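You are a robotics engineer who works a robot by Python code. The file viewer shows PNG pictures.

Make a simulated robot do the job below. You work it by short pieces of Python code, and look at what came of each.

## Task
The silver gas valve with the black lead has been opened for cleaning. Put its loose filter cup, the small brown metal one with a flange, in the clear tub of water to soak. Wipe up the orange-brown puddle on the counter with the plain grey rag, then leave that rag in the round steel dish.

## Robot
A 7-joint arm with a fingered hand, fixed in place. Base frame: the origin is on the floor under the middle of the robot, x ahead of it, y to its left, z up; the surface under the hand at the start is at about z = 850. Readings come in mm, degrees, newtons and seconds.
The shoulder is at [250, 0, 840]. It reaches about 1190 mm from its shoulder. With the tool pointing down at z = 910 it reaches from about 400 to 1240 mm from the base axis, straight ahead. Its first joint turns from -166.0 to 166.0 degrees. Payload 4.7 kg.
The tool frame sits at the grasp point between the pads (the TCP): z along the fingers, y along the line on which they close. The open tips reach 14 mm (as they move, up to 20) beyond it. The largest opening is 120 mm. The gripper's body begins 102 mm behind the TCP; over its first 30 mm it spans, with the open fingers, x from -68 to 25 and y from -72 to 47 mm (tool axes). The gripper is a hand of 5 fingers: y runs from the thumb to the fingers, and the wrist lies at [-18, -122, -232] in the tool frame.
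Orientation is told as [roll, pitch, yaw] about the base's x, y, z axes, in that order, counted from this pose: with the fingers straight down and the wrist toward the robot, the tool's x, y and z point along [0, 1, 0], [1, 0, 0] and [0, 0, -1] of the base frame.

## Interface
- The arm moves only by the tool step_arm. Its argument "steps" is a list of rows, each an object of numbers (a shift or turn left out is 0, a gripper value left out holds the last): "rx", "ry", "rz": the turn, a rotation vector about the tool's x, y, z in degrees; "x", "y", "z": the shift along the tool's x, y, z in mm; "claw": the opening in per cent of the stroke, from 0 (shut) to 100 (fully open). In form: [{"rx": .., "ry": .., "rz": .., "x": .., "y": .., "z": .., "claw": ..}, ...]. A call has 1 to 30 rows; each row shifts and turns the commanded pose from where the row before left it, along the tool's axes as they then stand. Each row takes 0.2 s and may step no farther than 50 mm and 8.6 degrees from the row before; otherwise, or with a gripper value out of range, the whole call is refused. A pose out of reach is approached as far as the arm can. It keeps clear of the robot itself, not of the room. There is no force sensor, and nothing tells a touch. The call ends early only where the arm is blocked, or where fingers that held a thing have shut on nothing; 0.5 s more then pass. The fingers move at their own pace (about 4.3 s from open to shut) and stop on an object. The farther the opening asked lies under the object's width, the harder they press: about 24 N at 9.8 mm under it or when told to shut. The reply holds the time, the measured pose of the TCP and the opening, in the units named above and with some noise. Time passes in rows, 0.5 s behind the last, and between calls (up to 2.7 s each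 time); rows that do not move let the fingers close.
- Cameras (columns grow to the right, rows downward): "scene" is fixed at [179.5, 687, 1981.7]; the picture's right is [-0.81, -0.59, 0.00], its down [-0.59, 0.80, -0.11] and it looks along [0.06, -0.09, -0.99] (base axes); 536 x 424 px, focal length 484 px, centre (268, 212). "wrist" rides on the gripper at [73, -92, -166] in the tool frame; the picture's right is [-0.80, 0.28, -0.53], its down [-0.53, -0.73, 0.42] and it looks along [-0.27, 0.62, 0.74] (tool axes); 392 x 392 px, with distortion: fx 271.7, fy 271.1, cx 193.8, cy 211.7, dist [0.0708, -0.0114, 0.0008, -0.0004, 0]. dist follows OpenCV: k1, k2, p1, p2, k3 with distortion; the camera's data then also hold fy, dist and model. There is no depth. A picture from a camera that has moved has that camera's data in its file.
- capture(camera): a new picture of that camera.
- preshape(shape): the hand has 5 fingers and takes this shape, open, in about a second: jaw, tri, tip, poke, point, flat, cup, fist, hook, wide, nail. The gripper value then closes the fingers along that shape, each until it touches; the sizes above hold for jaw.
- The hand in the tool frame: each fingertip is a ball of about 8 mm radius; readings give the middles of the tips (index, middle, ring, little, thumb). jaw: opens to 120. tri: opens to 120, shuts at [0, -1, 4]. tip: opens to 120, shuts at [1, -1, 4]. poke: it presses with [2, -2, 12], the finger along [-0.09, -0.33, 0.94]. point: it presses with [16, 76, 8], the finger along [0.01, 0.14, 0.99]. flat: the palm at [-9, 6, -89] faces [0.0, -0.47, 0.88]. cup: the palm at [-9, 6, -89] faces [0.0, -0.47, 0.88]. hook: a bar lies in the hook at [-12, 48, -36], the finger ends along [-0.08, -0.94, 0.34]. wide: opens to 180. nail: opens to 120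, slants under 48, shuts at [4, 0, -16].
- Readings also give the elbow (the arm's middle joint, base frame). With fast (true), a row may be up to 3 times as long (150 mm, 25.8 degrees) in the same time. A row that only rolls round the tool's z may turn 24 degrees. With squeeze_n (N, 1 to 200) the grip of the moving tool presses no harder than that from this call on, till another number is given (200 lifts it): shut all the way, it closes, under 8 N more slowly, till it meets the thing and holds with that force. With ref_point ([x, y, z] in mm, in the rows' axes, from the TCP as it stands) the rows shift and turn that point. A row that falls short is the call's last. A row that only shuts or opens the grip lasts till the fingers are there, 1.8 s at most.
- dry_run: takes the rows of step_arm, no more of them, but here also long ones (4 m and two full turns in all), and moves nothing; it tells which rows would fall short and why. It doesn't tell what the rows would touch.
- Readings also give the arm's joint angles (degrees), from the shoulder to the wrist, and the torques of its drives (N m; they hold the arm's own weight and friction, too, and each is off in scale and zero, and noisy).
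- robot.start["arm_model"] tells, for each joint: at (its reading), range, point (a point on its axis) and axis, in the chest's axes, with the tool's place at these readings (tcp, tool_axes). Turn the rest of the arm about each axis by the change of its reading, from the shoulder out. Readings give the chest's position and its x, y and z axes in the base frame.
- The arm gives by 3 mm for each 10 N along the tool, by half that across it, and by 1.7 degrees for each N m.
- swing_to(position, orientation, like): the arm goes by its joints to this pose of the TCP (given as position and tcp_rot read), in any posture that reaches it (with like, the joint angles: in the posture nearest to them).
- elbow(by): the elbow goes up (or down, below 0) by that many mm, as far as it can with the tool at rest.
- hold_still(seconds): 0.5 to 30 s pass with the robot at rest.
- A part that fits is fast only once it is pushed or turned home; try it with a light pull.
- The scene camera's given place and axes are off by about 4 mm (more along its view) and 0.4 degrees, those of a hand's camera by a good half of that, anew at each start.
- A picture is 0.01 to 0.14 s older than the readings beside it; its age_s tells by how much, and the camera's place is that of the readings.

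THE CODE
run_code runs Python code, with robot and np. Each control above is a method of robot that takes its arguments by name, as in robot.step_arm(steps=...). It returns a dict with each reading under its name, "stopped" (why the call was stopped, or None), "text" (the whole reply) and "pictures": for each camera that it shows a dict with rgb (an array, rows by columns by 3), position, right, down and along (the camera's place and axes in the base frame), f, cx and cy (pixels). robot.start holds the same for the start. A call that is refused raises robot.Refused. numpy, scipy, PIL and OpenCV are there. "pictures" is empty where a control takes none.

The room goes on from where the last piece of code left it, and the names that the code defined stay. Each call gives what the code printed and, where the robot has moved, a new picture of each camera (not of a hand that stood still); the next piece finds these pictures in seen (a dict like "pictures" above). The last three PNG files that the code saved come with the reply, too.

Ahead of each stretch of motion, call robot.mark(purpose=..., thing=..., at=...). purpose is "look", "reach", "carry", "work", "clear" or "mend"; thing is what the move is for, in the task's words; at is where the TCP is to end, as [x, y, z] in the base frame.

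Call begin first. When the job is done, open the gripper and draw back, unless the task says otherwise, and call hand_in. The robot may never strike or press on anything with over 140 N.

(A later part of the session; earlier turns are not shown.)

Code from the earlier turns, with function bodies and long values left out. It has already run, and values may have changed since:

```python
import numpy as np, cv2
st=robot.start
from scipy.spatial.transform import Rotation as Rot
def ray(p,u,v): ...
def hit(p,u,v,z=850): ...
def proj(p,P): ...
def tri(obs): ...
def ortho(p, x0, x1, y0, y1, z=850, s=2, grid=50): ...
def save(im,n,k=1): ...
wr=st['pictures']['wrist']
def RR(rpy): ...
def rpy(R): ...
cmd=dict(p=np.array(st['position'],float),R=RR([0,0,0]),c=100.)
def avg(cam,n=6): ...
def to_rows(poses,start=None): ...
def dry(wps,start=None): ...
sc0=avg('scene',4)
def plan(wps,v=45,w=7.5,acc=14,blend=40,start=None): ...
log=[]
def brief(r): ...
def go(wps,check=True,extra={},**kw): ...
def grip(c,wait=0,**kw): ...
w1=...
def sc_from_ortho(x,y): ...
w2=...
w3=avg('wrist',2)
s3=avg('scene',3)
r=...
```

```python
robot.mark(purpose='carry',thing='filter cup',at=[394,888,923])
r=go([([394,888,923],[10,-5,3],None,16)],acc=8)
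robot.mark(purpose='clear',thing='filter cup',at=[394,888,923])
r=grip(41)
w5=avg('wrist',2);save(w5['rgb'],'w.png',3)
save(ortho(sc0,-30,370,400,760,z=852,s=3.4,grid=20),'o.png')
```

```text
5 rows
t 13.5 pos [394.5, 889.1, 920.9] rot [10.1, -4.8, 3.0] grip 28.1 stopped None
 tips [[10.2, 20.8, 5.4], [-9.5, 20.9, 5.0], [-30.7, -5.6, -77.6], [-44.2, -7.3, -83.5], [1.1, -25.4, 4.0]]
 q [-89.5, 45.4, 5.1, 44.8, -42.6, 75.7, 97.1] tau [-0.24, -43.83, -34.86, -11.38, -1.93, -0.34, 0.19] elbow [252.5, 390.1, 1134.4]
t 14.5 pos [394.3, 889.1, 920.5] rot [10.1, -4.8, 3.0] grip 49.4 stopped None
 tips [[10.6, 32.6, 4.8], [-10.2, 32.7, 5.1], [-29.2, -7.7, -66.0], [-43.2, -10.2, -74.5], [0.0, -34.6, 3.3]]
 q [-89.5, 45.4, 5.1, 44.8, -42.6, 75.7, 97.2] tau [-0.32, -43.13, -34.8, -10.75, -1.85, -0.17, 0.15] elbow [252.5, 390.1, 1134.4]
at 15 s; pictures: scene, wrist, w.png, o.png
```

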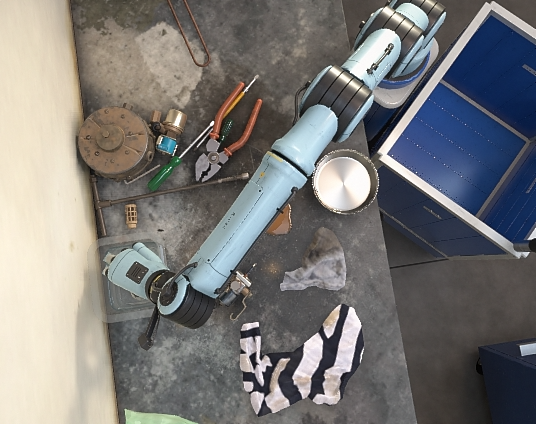

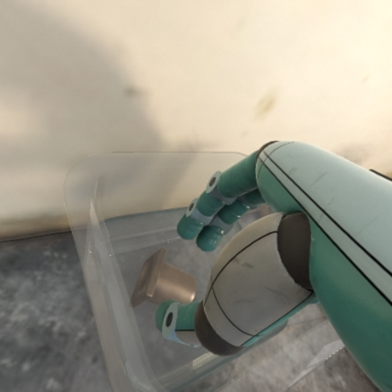

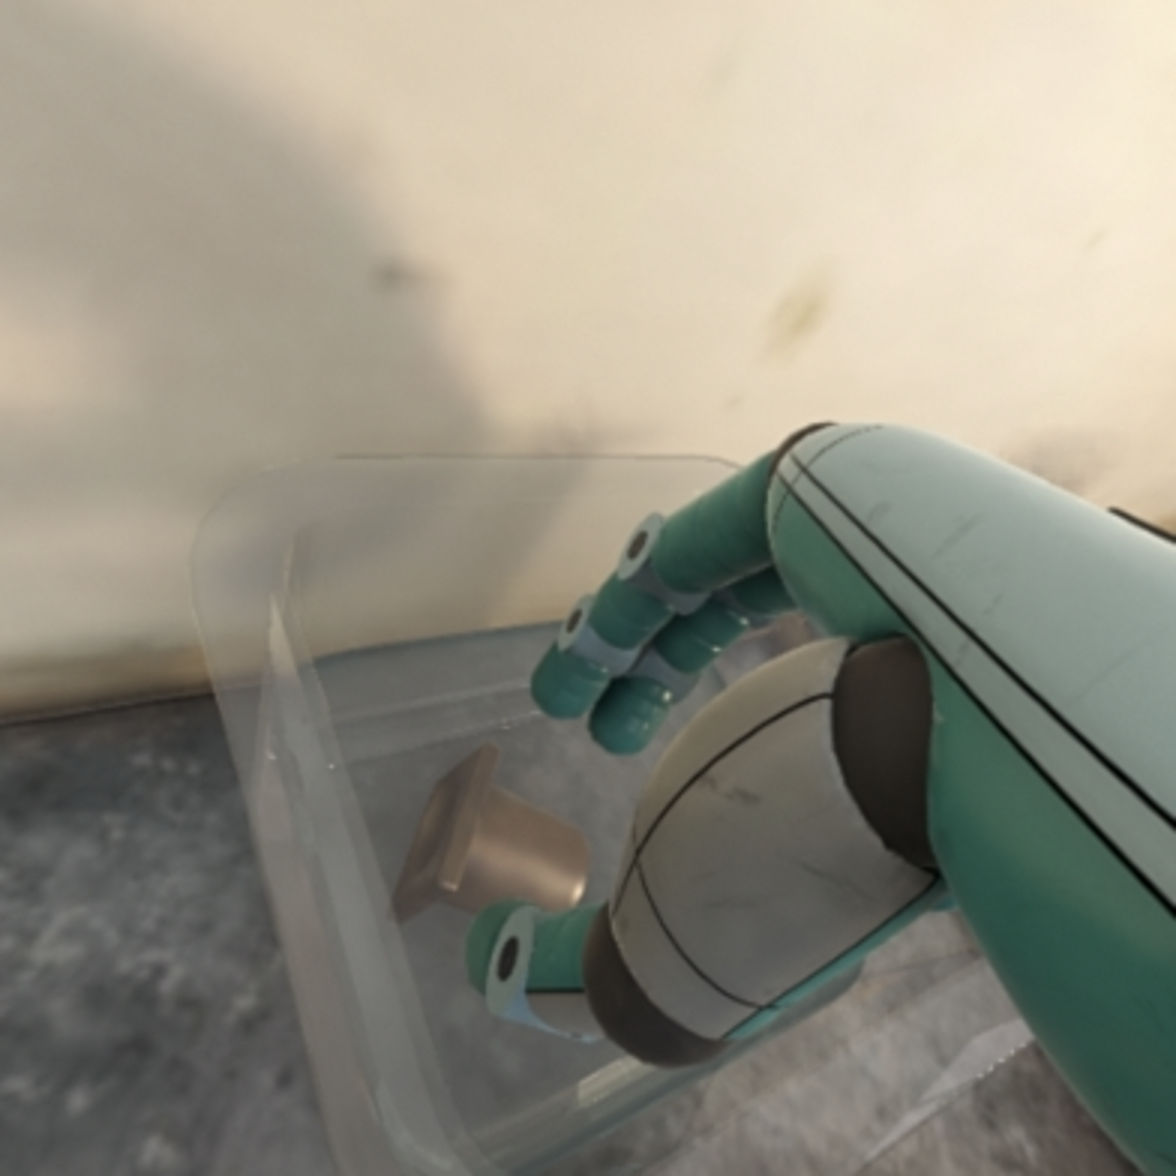

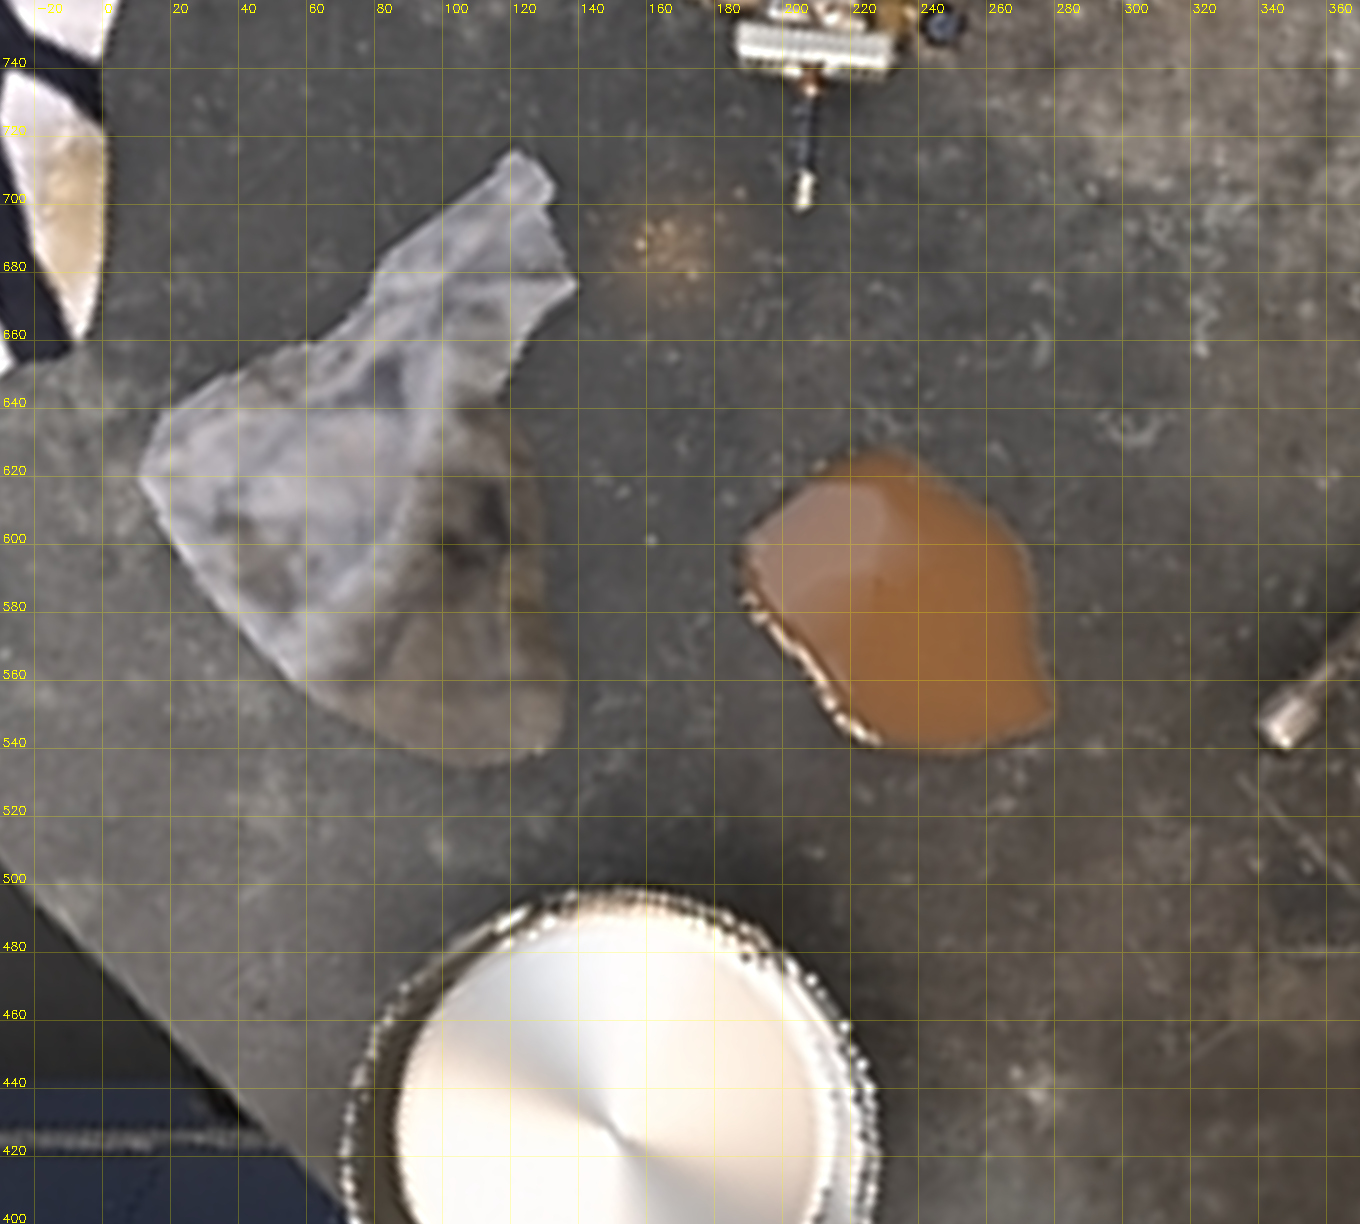

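```python
robot.mark(purpose='reach',thing='plain grey rag',at=[85,612,864])
r=go([([391,876,1015],[13,-5,3],None,30),([340,815,1020],[10,-3,18],85,45),([125,620,965],[0,0,80],85,45)],blend=30,acc=12,extra=dict(squeeze_n=200))
if r:
    w6=avg('wrist',3);s6=avg('scene',3);save(w6['rgb'],'w.png',3)
    save(ortho(w6,-30,370,400,760,z=852,s=3.4,grid=20),'o.png')
```

```text
17 rows
t 18.5 pos [126.1, 620.6, 964.2] rot [0.0, -0.1, 80.0] grip 101.4 stopped None
 tips [[10.7, 59.4, 5.2], [-9.7, 59.9, 5.1], [-29.2, -7.7, -66.0], [-43.2, -10.2, -74.5], [-0.3, -60.0, 2.6]]
 q [-104.5, 0.3, 11.7, 99.2, -24.7, 36.8, 40.1] tau [0.01, -22.96, -26.02, -11.36, -0.59, -1.07, 0.08] elbow [225.3, 89.5, 1311.8]
at 18 s; pictures: scene, wrist, w.png, o.png
```

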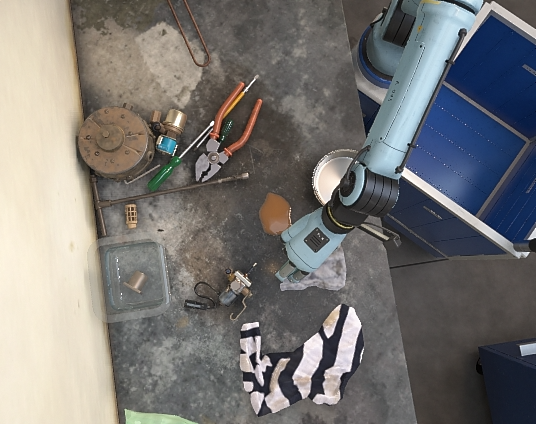

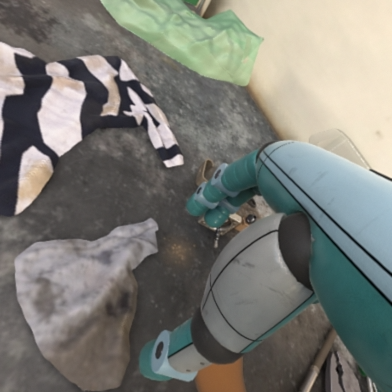

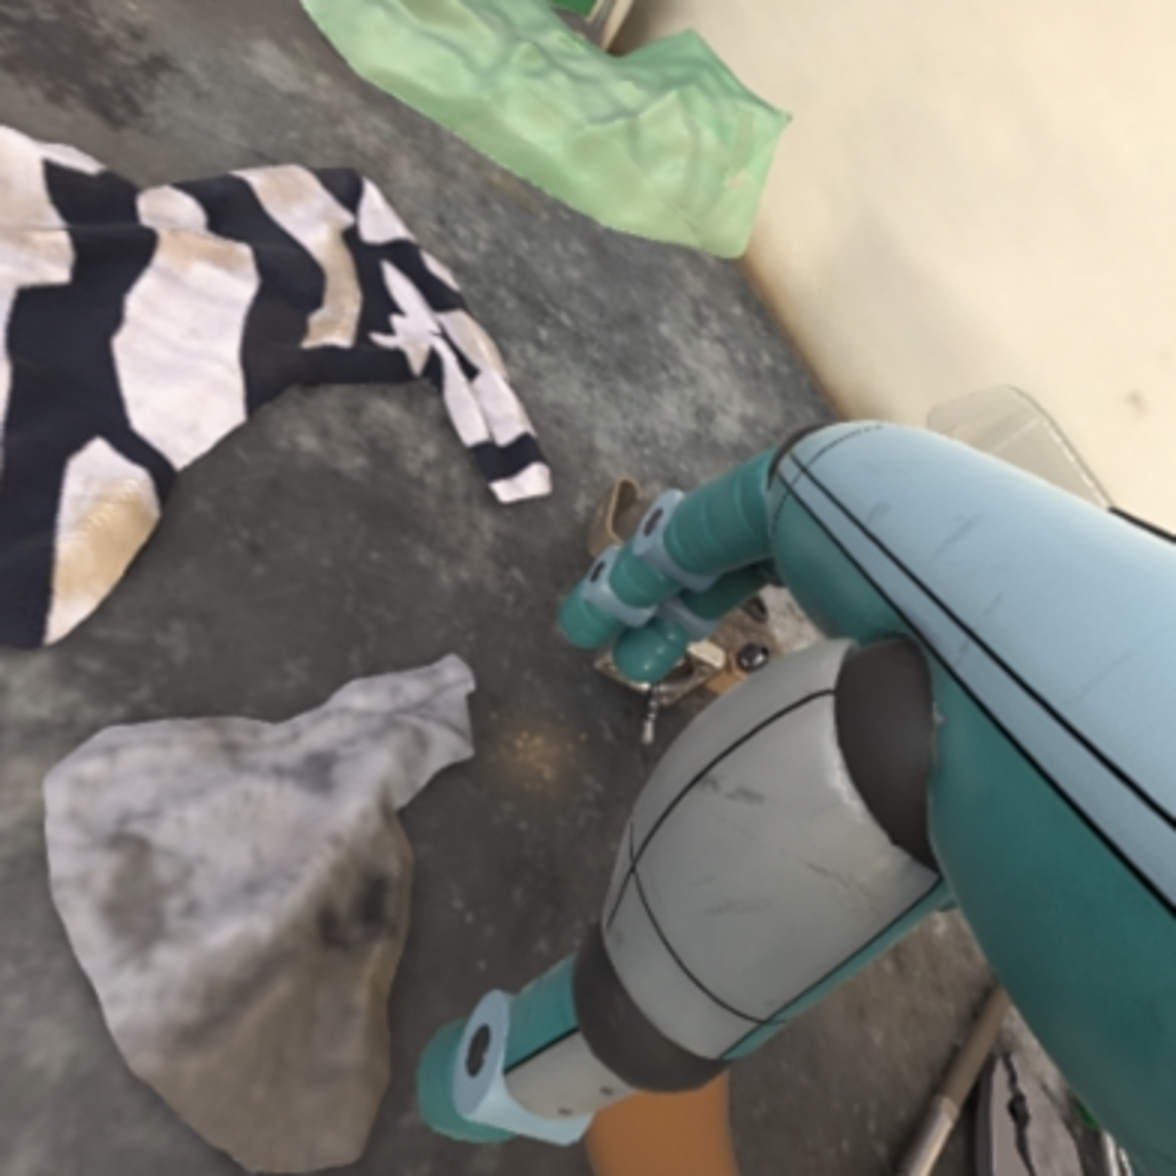

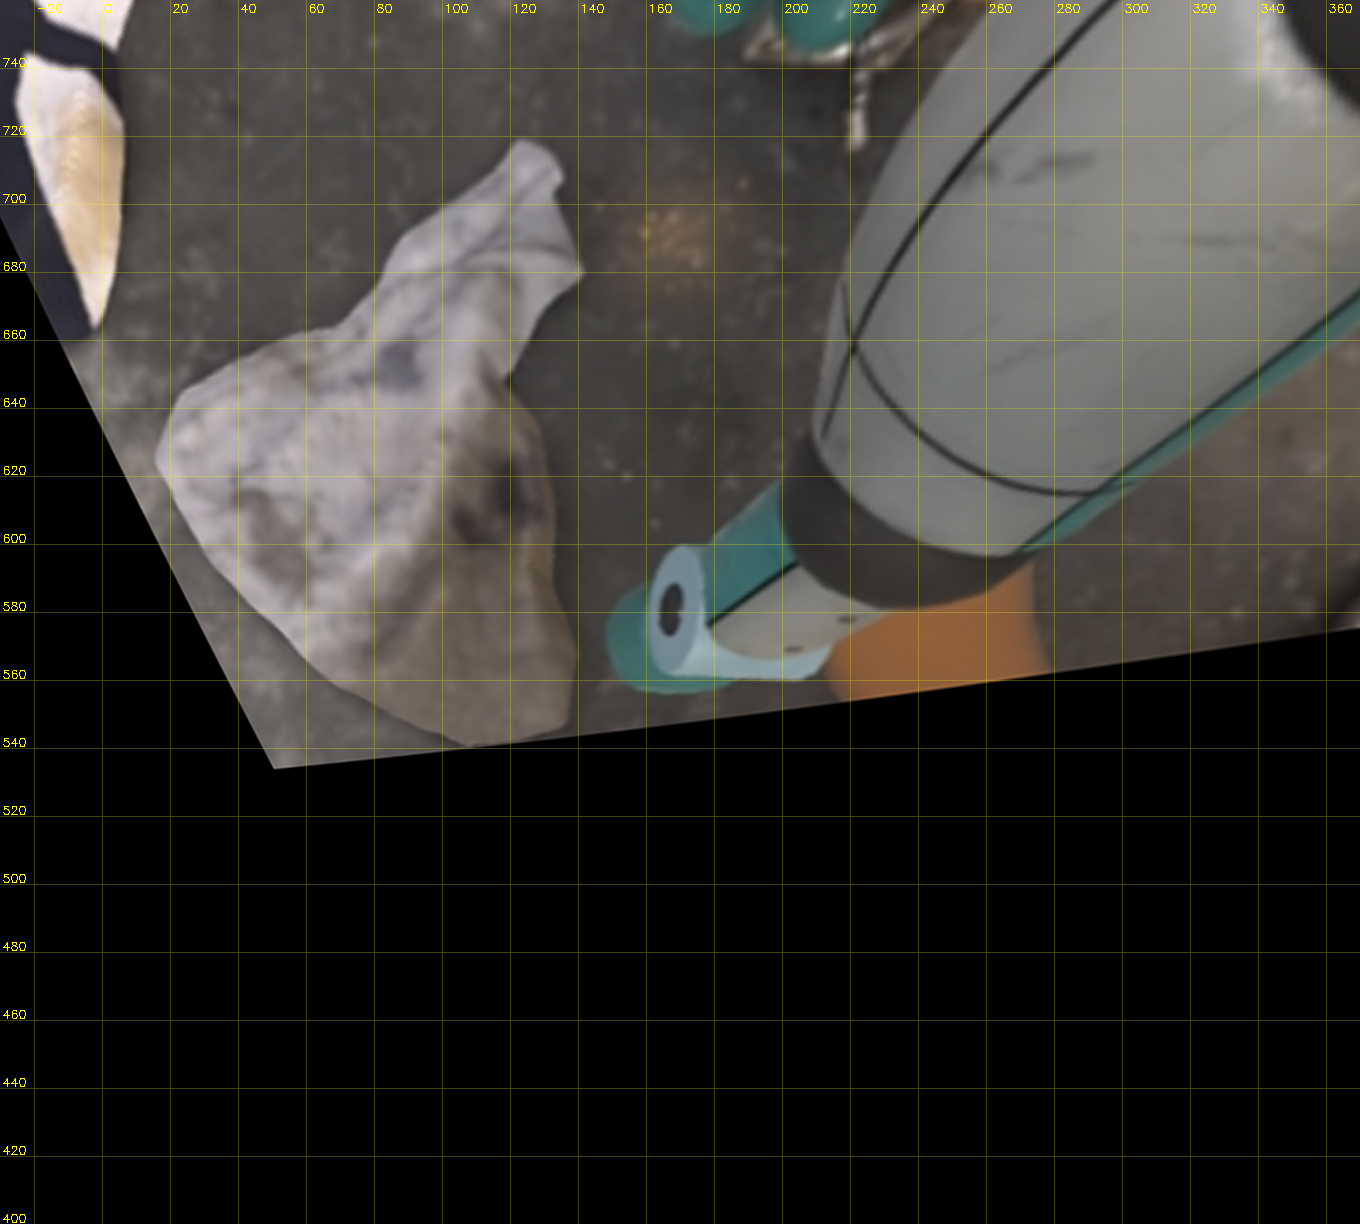

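```python
def gray(im,s1=1.5,s2=12):
    g=cv2.cvtColor(im,cv2.COLOR_RGB2GRAY).astype(np.float32);return cv2.GaussianBlur(g,(0,0),s1)-cv2.GaussianBlur(g,(0,0),s2)
def shift(a,b,x,y,h=15,m=16,z=850,s=2):
    A=gray(ortho(a,x-h-m,x+h+m,y-h-m,y+h+m,z,s,0));B=gray(ortho(b,x-h-m,x+h+m,y-h-m,y+h+m,z,s,0))
    c=cv2.matchTemplate(B,A[m*s:-m*s,m*s:-m*s],cv2.TM_CCOEFF_NORMED);c=cv2.resize(c,None,fx=5,fy=5,interpolation=cv2.INTER_CUBIC)
    j,i=np.unravel_index(c.argmax(),c.shape);dx=((i+.5)/5-.5)/s-m;dy=-(((j+.5)/5-.5)/s-m)
    P,e=tri([(a,*proj(a,[x,y,z])[0]),(b,*proj(b,[x+dx,y+dy,z])[0])])
    return round(dx,1),round(dy,1),round(float(c.max()),2),P,e
print('table scene-w6')
for q in[(150,610),(0,625),(35,550),(50,700),(90,770),(60,820),(150,900),(200,1000)]:print(q,shift(sc0,w6,*q,h=13))
print('rag')
for q in[(110,605),(82,648),(45,600),(70,585),(90,615),(105,675),(60,635),(100,640),(85,565)]:print(q,shift(sc0,w6,*q,h=11))
print('w1-w2')
for q in[(200,980),(250,980),(260,1040),(300,1000),(170,960)]:print(q,shift(w1,w2,*q,h=20),shift(w1,w6,*q,h=25),shift(sc0,w1,*q,h=25))
```

```text
table scene-w6
(150, 610) (np.float64(2.2), np.float64(5.4), 0.84, array([149.3, 611.8, 859.4]), [1.4, 1.4])
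(0, 625) (np.float64(5.2), np.float64(4.9), 0.5, array([  4.6, 625.6, 864.5]), [2.4, 2.4])
(35, 550) (np.float64(9.8), np.float64(-14.9), 0.39, array([ 39.8, 542.4, 848.2]), [8.9, 8.9])
(50, 700) (np.float64(4.2), np.float64(3.8), 0.85, array([ 52.3, 699.5, 858.2]), [1.5, 1.5])
(90, 770) (np.float64(3.3), np.float64(2.9), 0.96, array([ 91.4, 769.3, 854.9]), [1.1, 1.1])
(60, 820) (np.float64(3.8), np.float64(1.7), 0.96, array([ 61.9, 819.3, 852.9]), [1.7, 1.7])
(150, 900) (np.float64(2.3), np.float64(0.7), 0.91, array([150.9, 899.4, 851.3]), [1.0, 1.0])
(200, 1000) (np.float64(1.7), np.float64(-0.8), 0.9, array([200.8, 999.7, 850. ]), [1.0, 1.0])
rag
(110, 605) (np.float64(4.7), np.float64(7.4), 0.92, array([110.4, 607. , 868.5]), [0.9, 0.9])
(82, 648) (np.float64(4.7), np.float64(6.8), 0.96, array([ 83.7, 648.4, 866.2]), [0.4, 0.4])
(45, 600) (np.float64(5.2), np.float64(7.8), 0.97, array([ 48.7, 601.8, 876.5]), [0.6, 0.6])
(70, 585) (np.float64(5.3), np.float64(7.8), 0.92, array([ 72.2, 587.7, 876.6]), [0.4, 0.4])
(90, 615) (np.float64(8.4), np.float64(11.1), 0.81, array([ 92.2, 617. , 879.9]), [0.1, 0.1])
(105, 675) (np.float64(6.8), np.float64(10.6), 0.84, array([106.4, 675.2, 870.4]), [0.2, 0.2])
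(60, 635) (np.float64(5.1), np.float64(7.3), 0.81, array([ 62.7, 635.6, 869.5]), [0.7, 0.7])
(100, 640) (np.float64(7.2), np.float64(9.5), 0.85, array([101.7, 640.9, 872.5]), [0.2, 0.2])
(85, 565) (np.float64(4.6), np.float64(7.8), 0.92, array([ 86.1, 568.9, 875.1]), [1.5, 1.5])
w1-w2
(200, 980) (np.float64(-1.3), np.float64(0.1), 0.99, array([201.8, 981.6, 843.1]), [0.0, 0.0]) (np.float64(-0.7), np.float64(-3.2), 0.92, array([200.7, 980.6, 847.5]), [0.0, 0.0]) (np.float64(2.2), np.float64(2.7), 0.97, array([199.9, 979.2, 858.5]), [1.3, 1.3])
(250, 980) (np.float64(-1.4), np.float64(0.2), 1.0, array([252.3, 981.3, 844.8]), [0.1, 0.1]) (np.float64(-0.7), np.float64(-2.9), 0.92, array([251. , 980.5, 847.8]), [0.0, 0.0]) (np.float64(1.7), np.float64(2.7), 0.97, array([249.8, 980.3, 854.1]), [1.3, 1.3])
(260, 1040) (np.float64(-1.8), np.float64(-0.2), 0.94, array([ 262.9, 1042.9,  843.8]), [0.1, 0.1]) (np.float64(-0.7), np.float64(-2.8), 0.9, array([ 261. , 1041. ,  847.8]), [0.0, 0.0]) (np.float64(1.7), np.float64(1.6), 0.96, array([ 259.5, 1038.9,  854.9]), [0.4, 0.4])
(300, 1000) (np.float64(-1.8), np.float64(0.3), 1.0, array([ 303.2, 1001.8,  844.7]), [0.2, 0.2]) (np.float64(16.2), np.float64(2.1), 0.26, array([307.8, 999.4, 849.7]), [6.7, 6.7]) (np.float64(0.8), np.float64(2.2), 0.98, array([ 299.7, 1000.6,  851.7]), [1.0, 1.0])
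(170, 960) (np.float64(-0.8), np.float64(-0.1), 0.95, array([170.6, 960.6, 845.3]), [0.2, 0.2]) (np.float64(-0.5), np.float64(-3.2), 0.95, array([170.5, 960.4, 847.6]), [0.1, 0.1]) (np.float64(2.7), np.float64(3.1), 0.96, array([170.6, 959.7, 858.8]), [1.9, 1.9])
at 18 s; pictures: none, as the robot has not moved
```

```python
am=st['arm_model']
def fk(q):
    T=np.eye(4);pts=[];axs=[];Ts=[]
    for i in range(7):
        a=np.array(am['axis'][i]);p=np.array(am['point'][i])
        pts.append(T[:3,:3]@p+T[:3,3]);axs.append(T[:3,:3]@a)
        R=Rot.from_rotvec(a/np.linalg.norm(a)*np.radians(q[i]-am['at'][i])).as_matrix();M=np.eye(4);M[:3,:3]=R;M[:3,3]=p-R@p;T=T@M;Ts.append(T)
    tcp=T[:3,:3]@np.array(am['tcp'])+T[:3,3]
    J=np.array([np.cross(a,tcp-p)/1000 for a,p in zip(axs,pts)])
    return tcp+[250.2,1.0,840],J,pts,axs,Ts
robot.mark(purpose='reach',thing='plain grey rag',at=[90,615,866])
r=go([([90,615,900],[0,0,80],57,25),([90,615,866],[0,0,80],None,10)],blend=20,acc=8)
print(fk(r['joint angles'])[0],fk(r['joint angles'])[1].round(2))
w7=avg('wrist',3);save(w7['rgb'],'w.png',3)
```

```text
9 rows
t 20.8 pos [88.5, 612.9, 866.0] rot [0.0, -0.1, 80.0] grip 68.1 stopped None
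 tips [[10.6, 42.9, 5.4], [-10.8, 42.6, 4.9], [-30.0, -8.5, -65.7], [-44.2, -10.4, -74.8], [-0.3, -42.8, 3.2]]
 q [-108.5, 1.4, 19.1, 102.4, -37.0, 28.5, 56.9] tau [-0.48, -24.18, -27.57, -10.47, -0.79, -0.68, 0.23] elbow [207.3, 126.0, 1296.8]
[ 89.53809613 615.72596816 866.14226632] [[ 0.61  0.16  0.  ]
 [-0.01  0.02 -0.63]
 [ 0.07 -0.21 -0.63]
 [ 0.14 -0.41 -0.5 ]
 [-0.12 -0.06 -0.04]
 [ 0.19 -0.15 -0.08]
 [-0.04  0.02  0.01]]
at 21 s; pictures: scene, wrist, w.png
```

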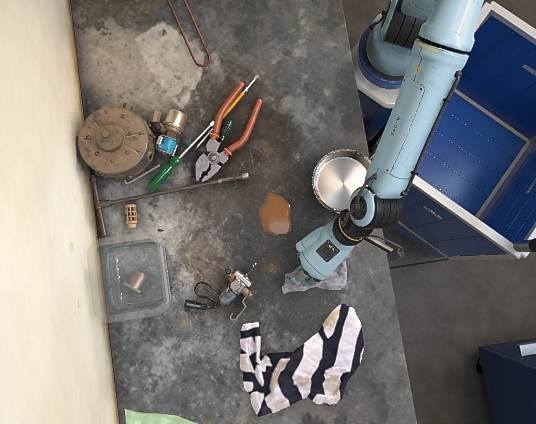

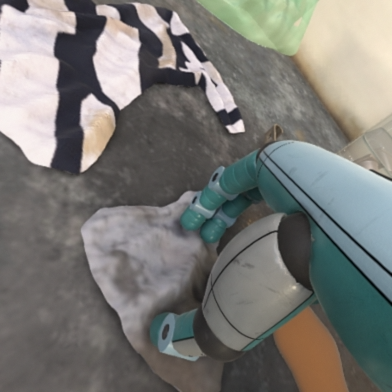

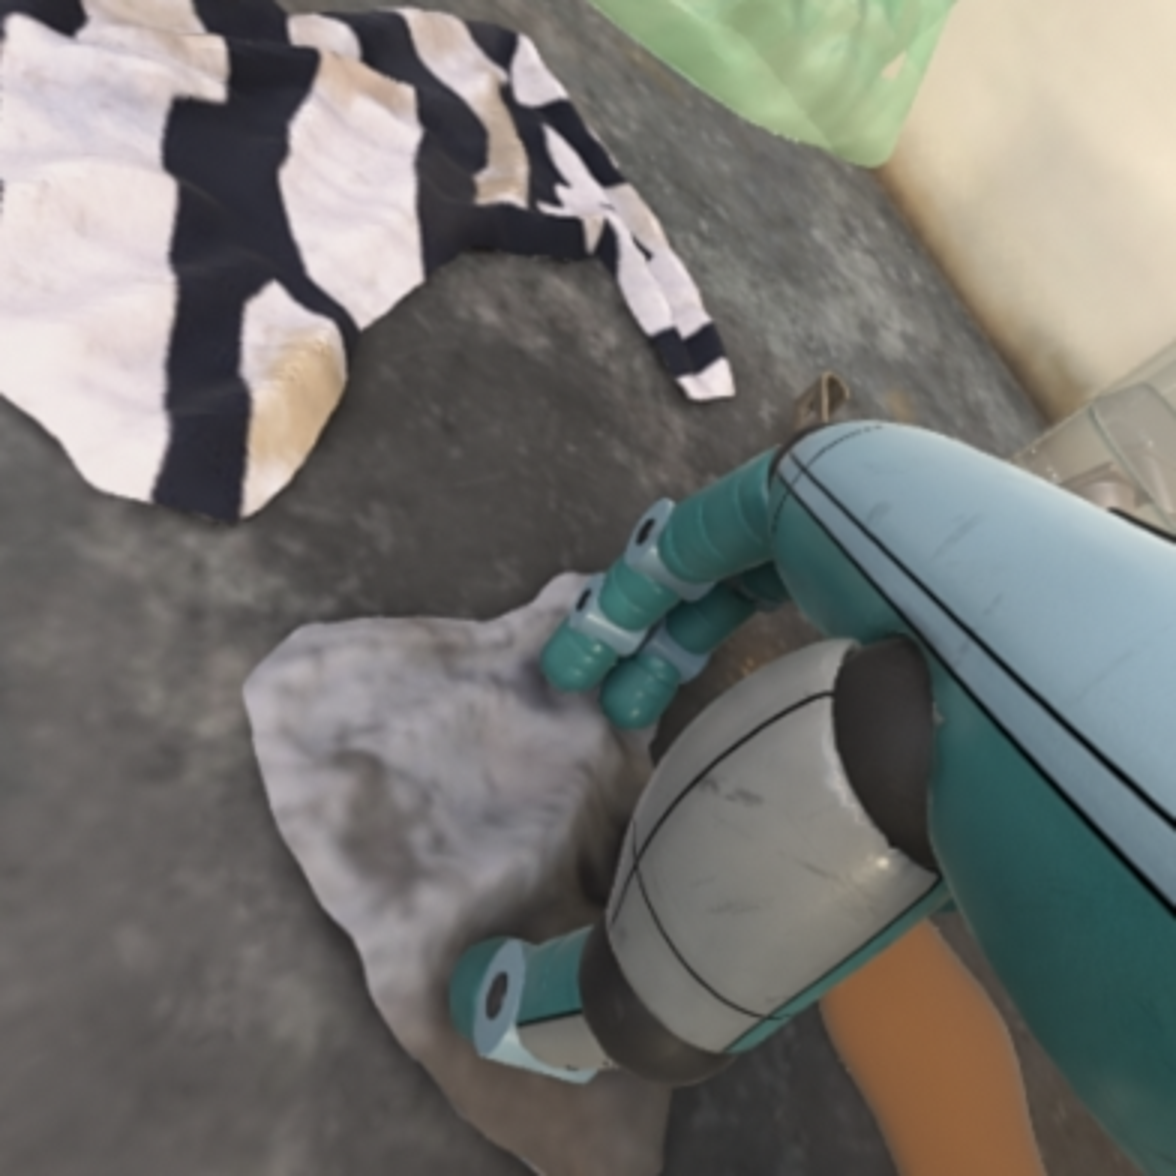

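```python
from scipy.optimize import least_squares
M=[]
def add(a,b,qs,h=18,thr=.8):
    for q in qs:
        dx,dy,c,P,e=shift(a,b,*q,h=h,m=10)
        if c>thr and max(abs(dx),abs(dy))<9: M.append((a,proj(a,[*q,850])[0],b,proj(b,[q[0]+dx,q[1]+dy,850])[0]))
        else: print('drop',q,c)
add(sc0,w6,[(155,610),(50,705),(90,770),(60,810),(150,900),(200,1000),(160,650)],h=14)
add(sc0,w7,[(50,705),(90,770),(60,810),(150,900),(200,1000),(-20,625),(20,560)])
add(w6,w7,[(50,705),(90,770),(60,810),(150,900),(200,1000)])
Q=[(200,980),(250,980),(260,1040),(300,1000),(170,960)]
add(w1,w2,Q);add(w1,w6,Q);add(sc0,w1,Q);add(sc0,w2,Q)
add(sc0,wr,[(300,450),(360,480),(550,470),(650,470),(700,520),(750,450)],h=22)
def corr(p,x):
    y=x[6:12] if 'dist' in p else x[:6];A=np.array([p['right'],p['down'],p['along']]).T
    q=dict(p);q['position']=p['position']+A@y[:3];B=A@Rot.from_rotvec(y[3:],degrees=True).as_matrix()
    q['right'],q['down'],q['along']=B.T;return q
sig=np.array([4,4,6,.4,.4,.4,2.2,2.2,3,.25,.25,.25,5])
def res(x):
    e=[(hit(corr(a,x),*u,850+x[12])-hit(corr(b,x),*v,850+x[12]))[:2]/.7 for a,u,b,v in M]
    return np.r_[np.ravel(e),x/sig]
so=least_squares(res,np.zeros(13));X=so.x
print(X.round(2),np.sqrt(np.diag(np.linalg.inv(so.jac.T@so.jac))).round(2),np.sqrt(np.mean(so.fun[:-13]**2))*.7)
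scc=corr(sc0,X)
for n,(u,v,z) in dict(pud=(275.5,214,850),dish=(343.5,183.5,851)).items(): print(n,hit(scc,u,v,z+X[12]))
```

```text
drop (155, 610) 0.74
drop (-20, 625) 0.61
drop (300, 1000) 0.44
[-3.990e+00 -5.100e-01  1.094e+01 -2.700e-01 -7.000e-02 -1.000e-02
 -5.800e-01  2.330e+00  4.000e-02  1.700e-01 -2.200e-01  3.100e-01
 -5.590e+00] [3.07 2.55 1.43 0.13 0.15 0.07 0.97 0.91 1.28 0.08 0.07 0.07 1.55] 0.7633917018061136
pud [237.97739802 586.94978347 844.41468875]
dish [151.66394863 434.27116653 845.41468875]
at 21 s; pictures: none, as the robot has not moved
```

```python
robot.mark(purpose='reach',thing='plain grey rag',at=[89,613,861])
r=go([([90,615,861],[0,0,80],None,4)],acc=8)
w8=avg('wrist',3);save(w8['rgb'],'w.png',3)
print(robot.capture(camera='wrist')['text'])
```

```text
2 rows
t 21.5 pos [91.7, 615.2, 864.5] rot [0.1, -0.4, 80.0] grip 68.1 stopped None
 tips [[9.3, 42.0, 5.7], [-9.5, 42.4, 3.8], [-30.0, -8.5, -65.7], [-44.2, -10.4, -74.8], [-0.4, -43.9, 2.7]]
 q [-108.5, 1.2, 19.4, 102.5, -37.7, 28.1, 57.6] tau [-0.06, -19.01, -22.35, -7.88, -0.44, -0.29, 0.07] elbow [207.3, 126.0, 1296.8]
taken
at 21 s; pictures: scene, wrist, w.png
```

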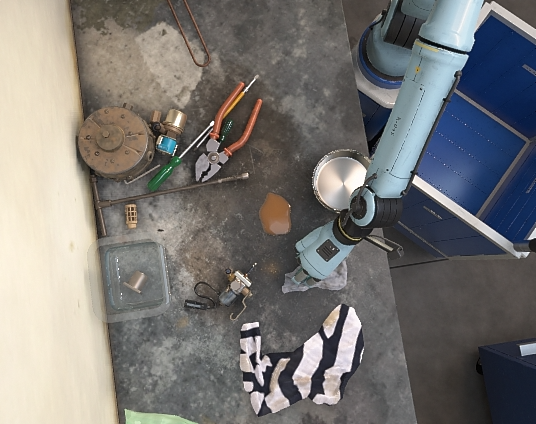

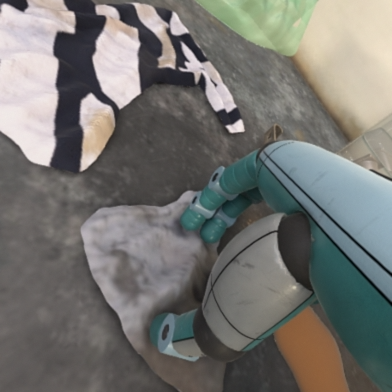

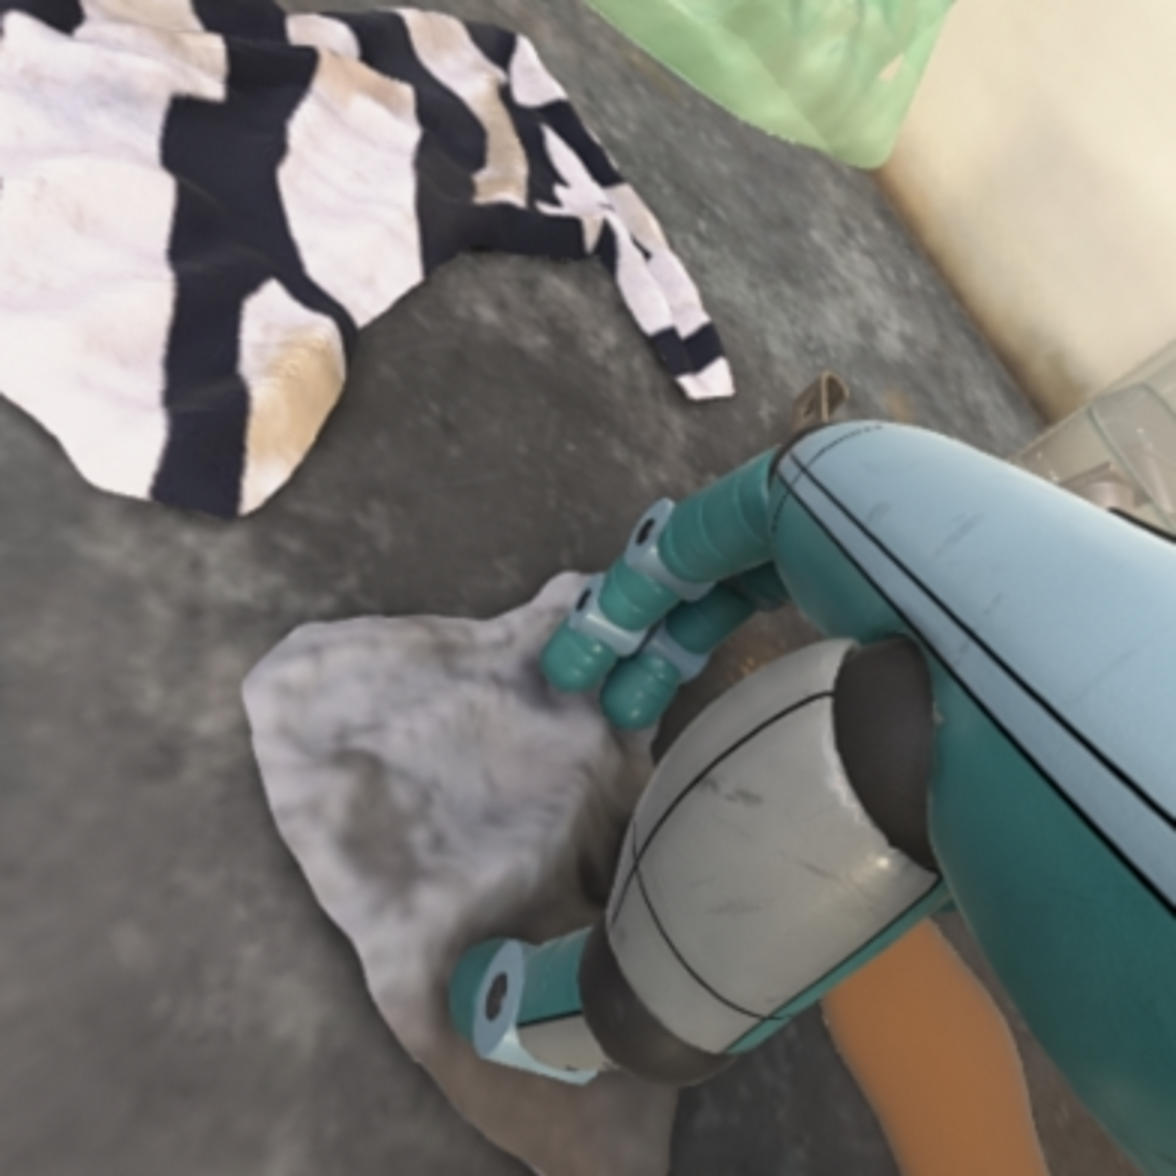

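```python
r=robot.step_arm(steps=[dict(z=-1,claw=0),dict(x=0),dict(x=0),dict(x=0),dict(x=0),dict(x=0),dict(x=0),dict(x=0),dict(x=0),dict(x=0),dict(x=0),dict(x=0)]);log.append(r);brief(r)
cmd['p']=cmd['p']+[0,0,1];cmd['c']=0
w9=avg('wrist',3);s9=avg('scene',3);save(w9['rgb'],'w.png',3);save(ortho(s9,-30,370,400,760,z=852,s=3,grid=20),'o.png')
```

```text
t 27.2 pos [89.5, 616.1, 865.5] rot [0.1, 0.0, 80.0] grip 0.0 stopped None
 tips [[10.3, 0.3, 3.5], [-9.8, 2.0, 5.8], [-30.0, -4.9, -77.7], [-44.2, -7.3, -84.3], [-1.0, -13.2, 6.3]]
 q [-108.4, 1.5, 19.1, 102.4, -36.8, 28.5, 56.7] tau [-0.71, -18.48, -20.88, -8.36, -0.33, -0.45, 0.16] elbow [206.2, 126.6, 1299.4]
at 27 s; pictures: scene, wrist, w.png, o.png
```

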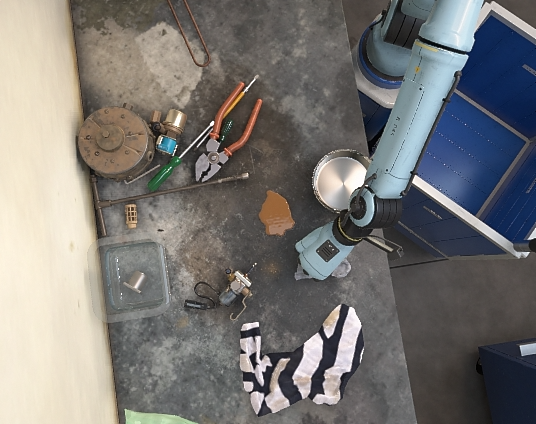

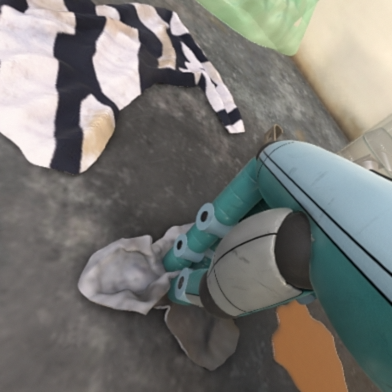

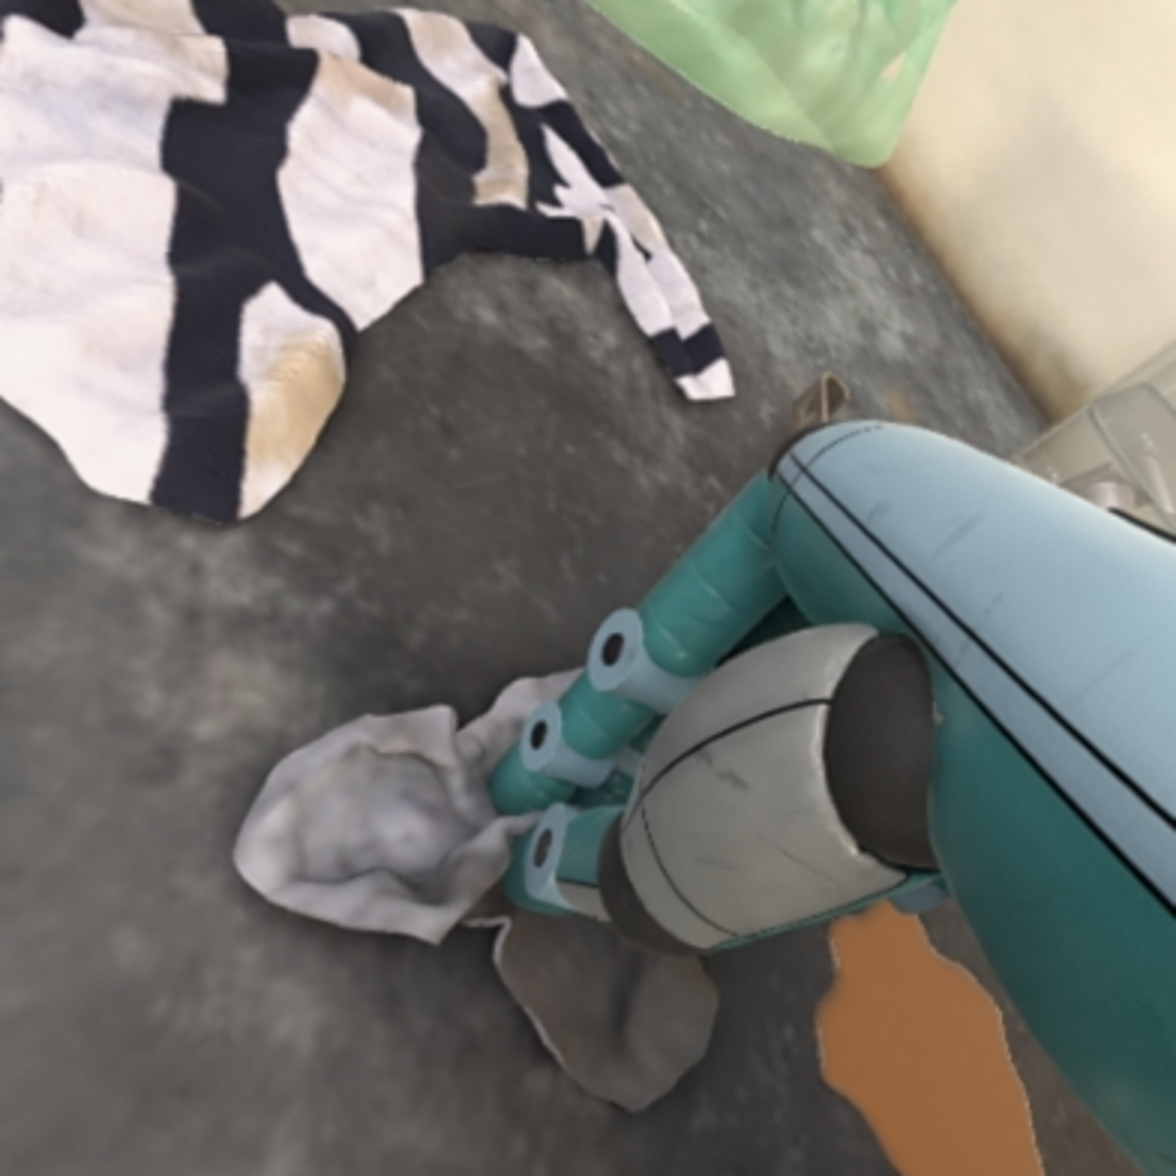

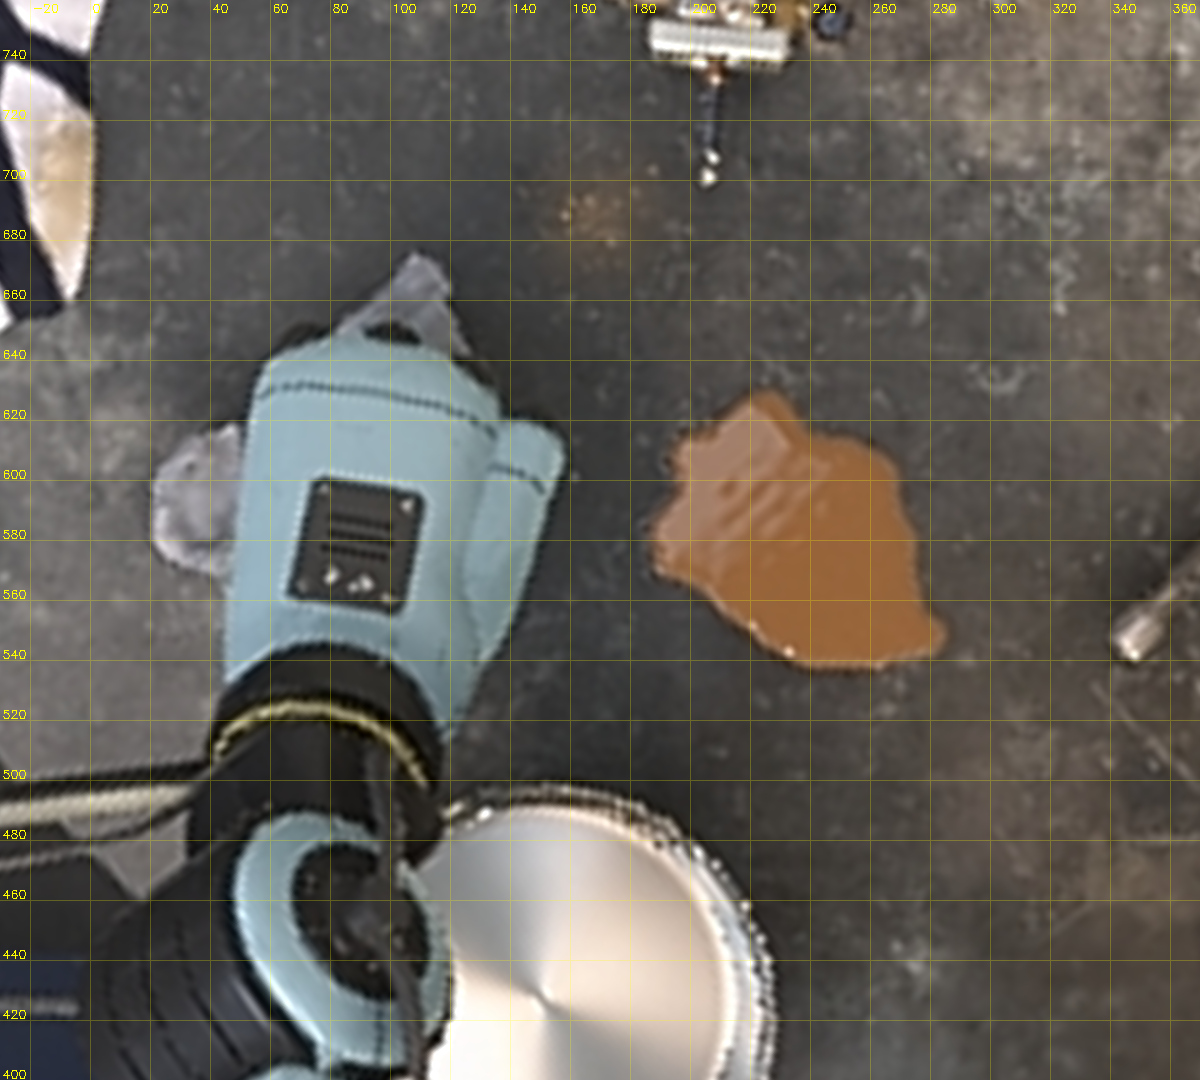

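```python
robot.mark(purpose='carry',thing='plain grey rag',at=[178,615,864])
r=go([([96,615,888],[0,0,80],None,20),([168,615,888],[0,0,80],None,25),([178,615,863.5],[0,0,80],None,14)],blend=20,acc=8)
w10=avg('wrist',2);save(w10['rgb'],'w.png',3)
```

```text
8 rows
t 29.3 pos [177.5, 616.1, 865.3] rot [0.1, -0.1, 80.0] grip 0.0 stopped None
 tips [[7.8, 1.1, 4.1], [-9.8, 2.0, 5.8], [-30.0, -4.9, -77.7], [-44.2, -7.3, -84.3], [-1.0, -13.2, 6.3]]
 q [-98.8, -0.4, 18.4, 105.7, -29.2, 23.2, 42.3] tau [0.23, -18.23, -22.06, -8.47, -0.4, -0.36, 0.0] elbow [233.7, 111.5, 1300.2]
at 29 s; pictures: scene, wrist, w.png
```

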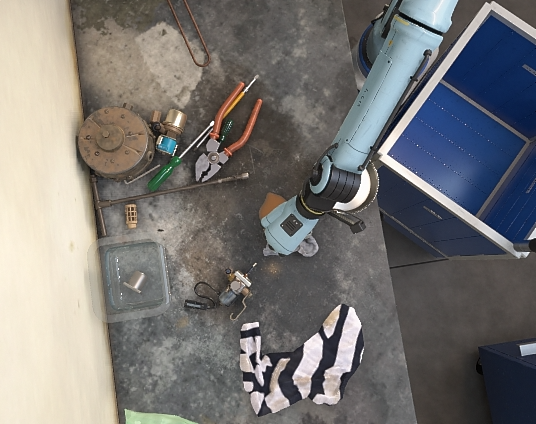

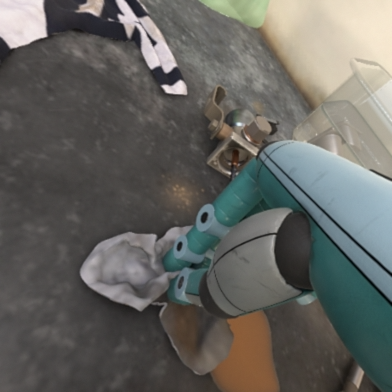

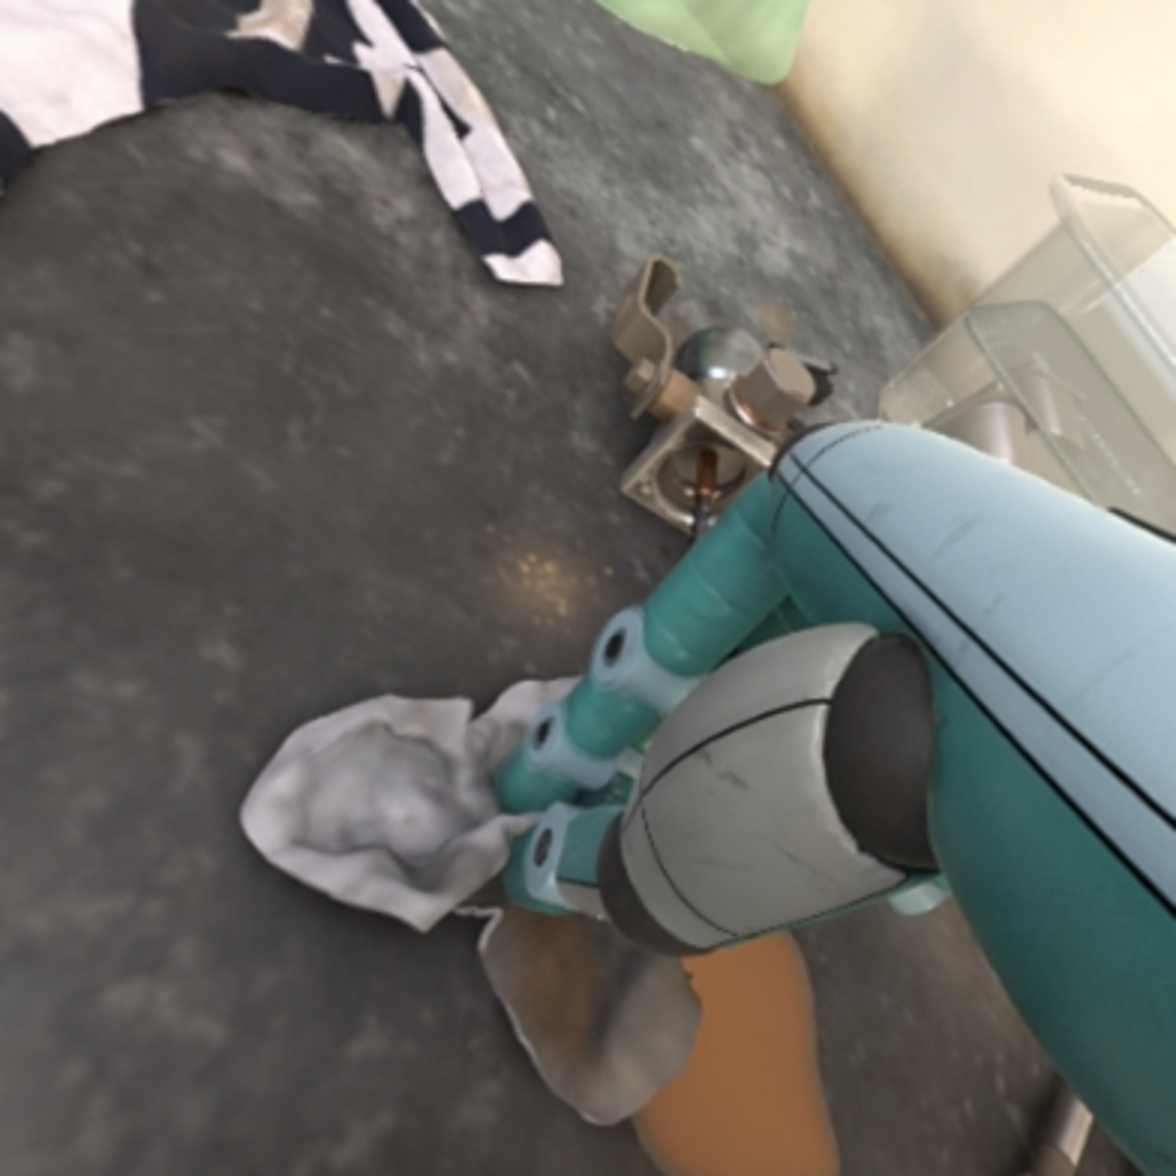

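```python
robot.mark(purpose='work',thing='orange-brown puddle',at=[215,592,864])
Z=864;O=[0,0,80]
r=go([([228,624,Z],O),([266,608,Z],O),([282,560,Z],O),([232,560,Z],O),([200,582,Z],O),([215,592,Z],O)],v=10,w=2,blend=18,acc=6)
w11=avg('wrist',2);s11=avg('scene',2);save(w11['rgb'],'w.png',3);save(ortho(s11,60,400,440,760,z=850,s=3,grid=20),'o.png')
```

```text
25 rows
t 34.9 pos [213.2, 591.8, 865.2] rot [0.0, 0.1, 80.0] grip 0.0 stopped None
 tips [[7.5, -1.0, 3.4], [-9.8, 2.0, 5.8], [-30.0, -4.9, -77.7], [-44.2, -7.3, -84.3], [-5.0, -13.7, 4.9]]
 q [-94.9, -3.9, 19.2, 109.1, -25.1, 21.4, 35.6] tau [0.76, -17.88, -22.64, -9.28, -0.71, -0.78, 0.13] elbow [241.9, 89.7, 1306.1]
at 35 s; pictures: scene, wrist, w.png, o.png
```

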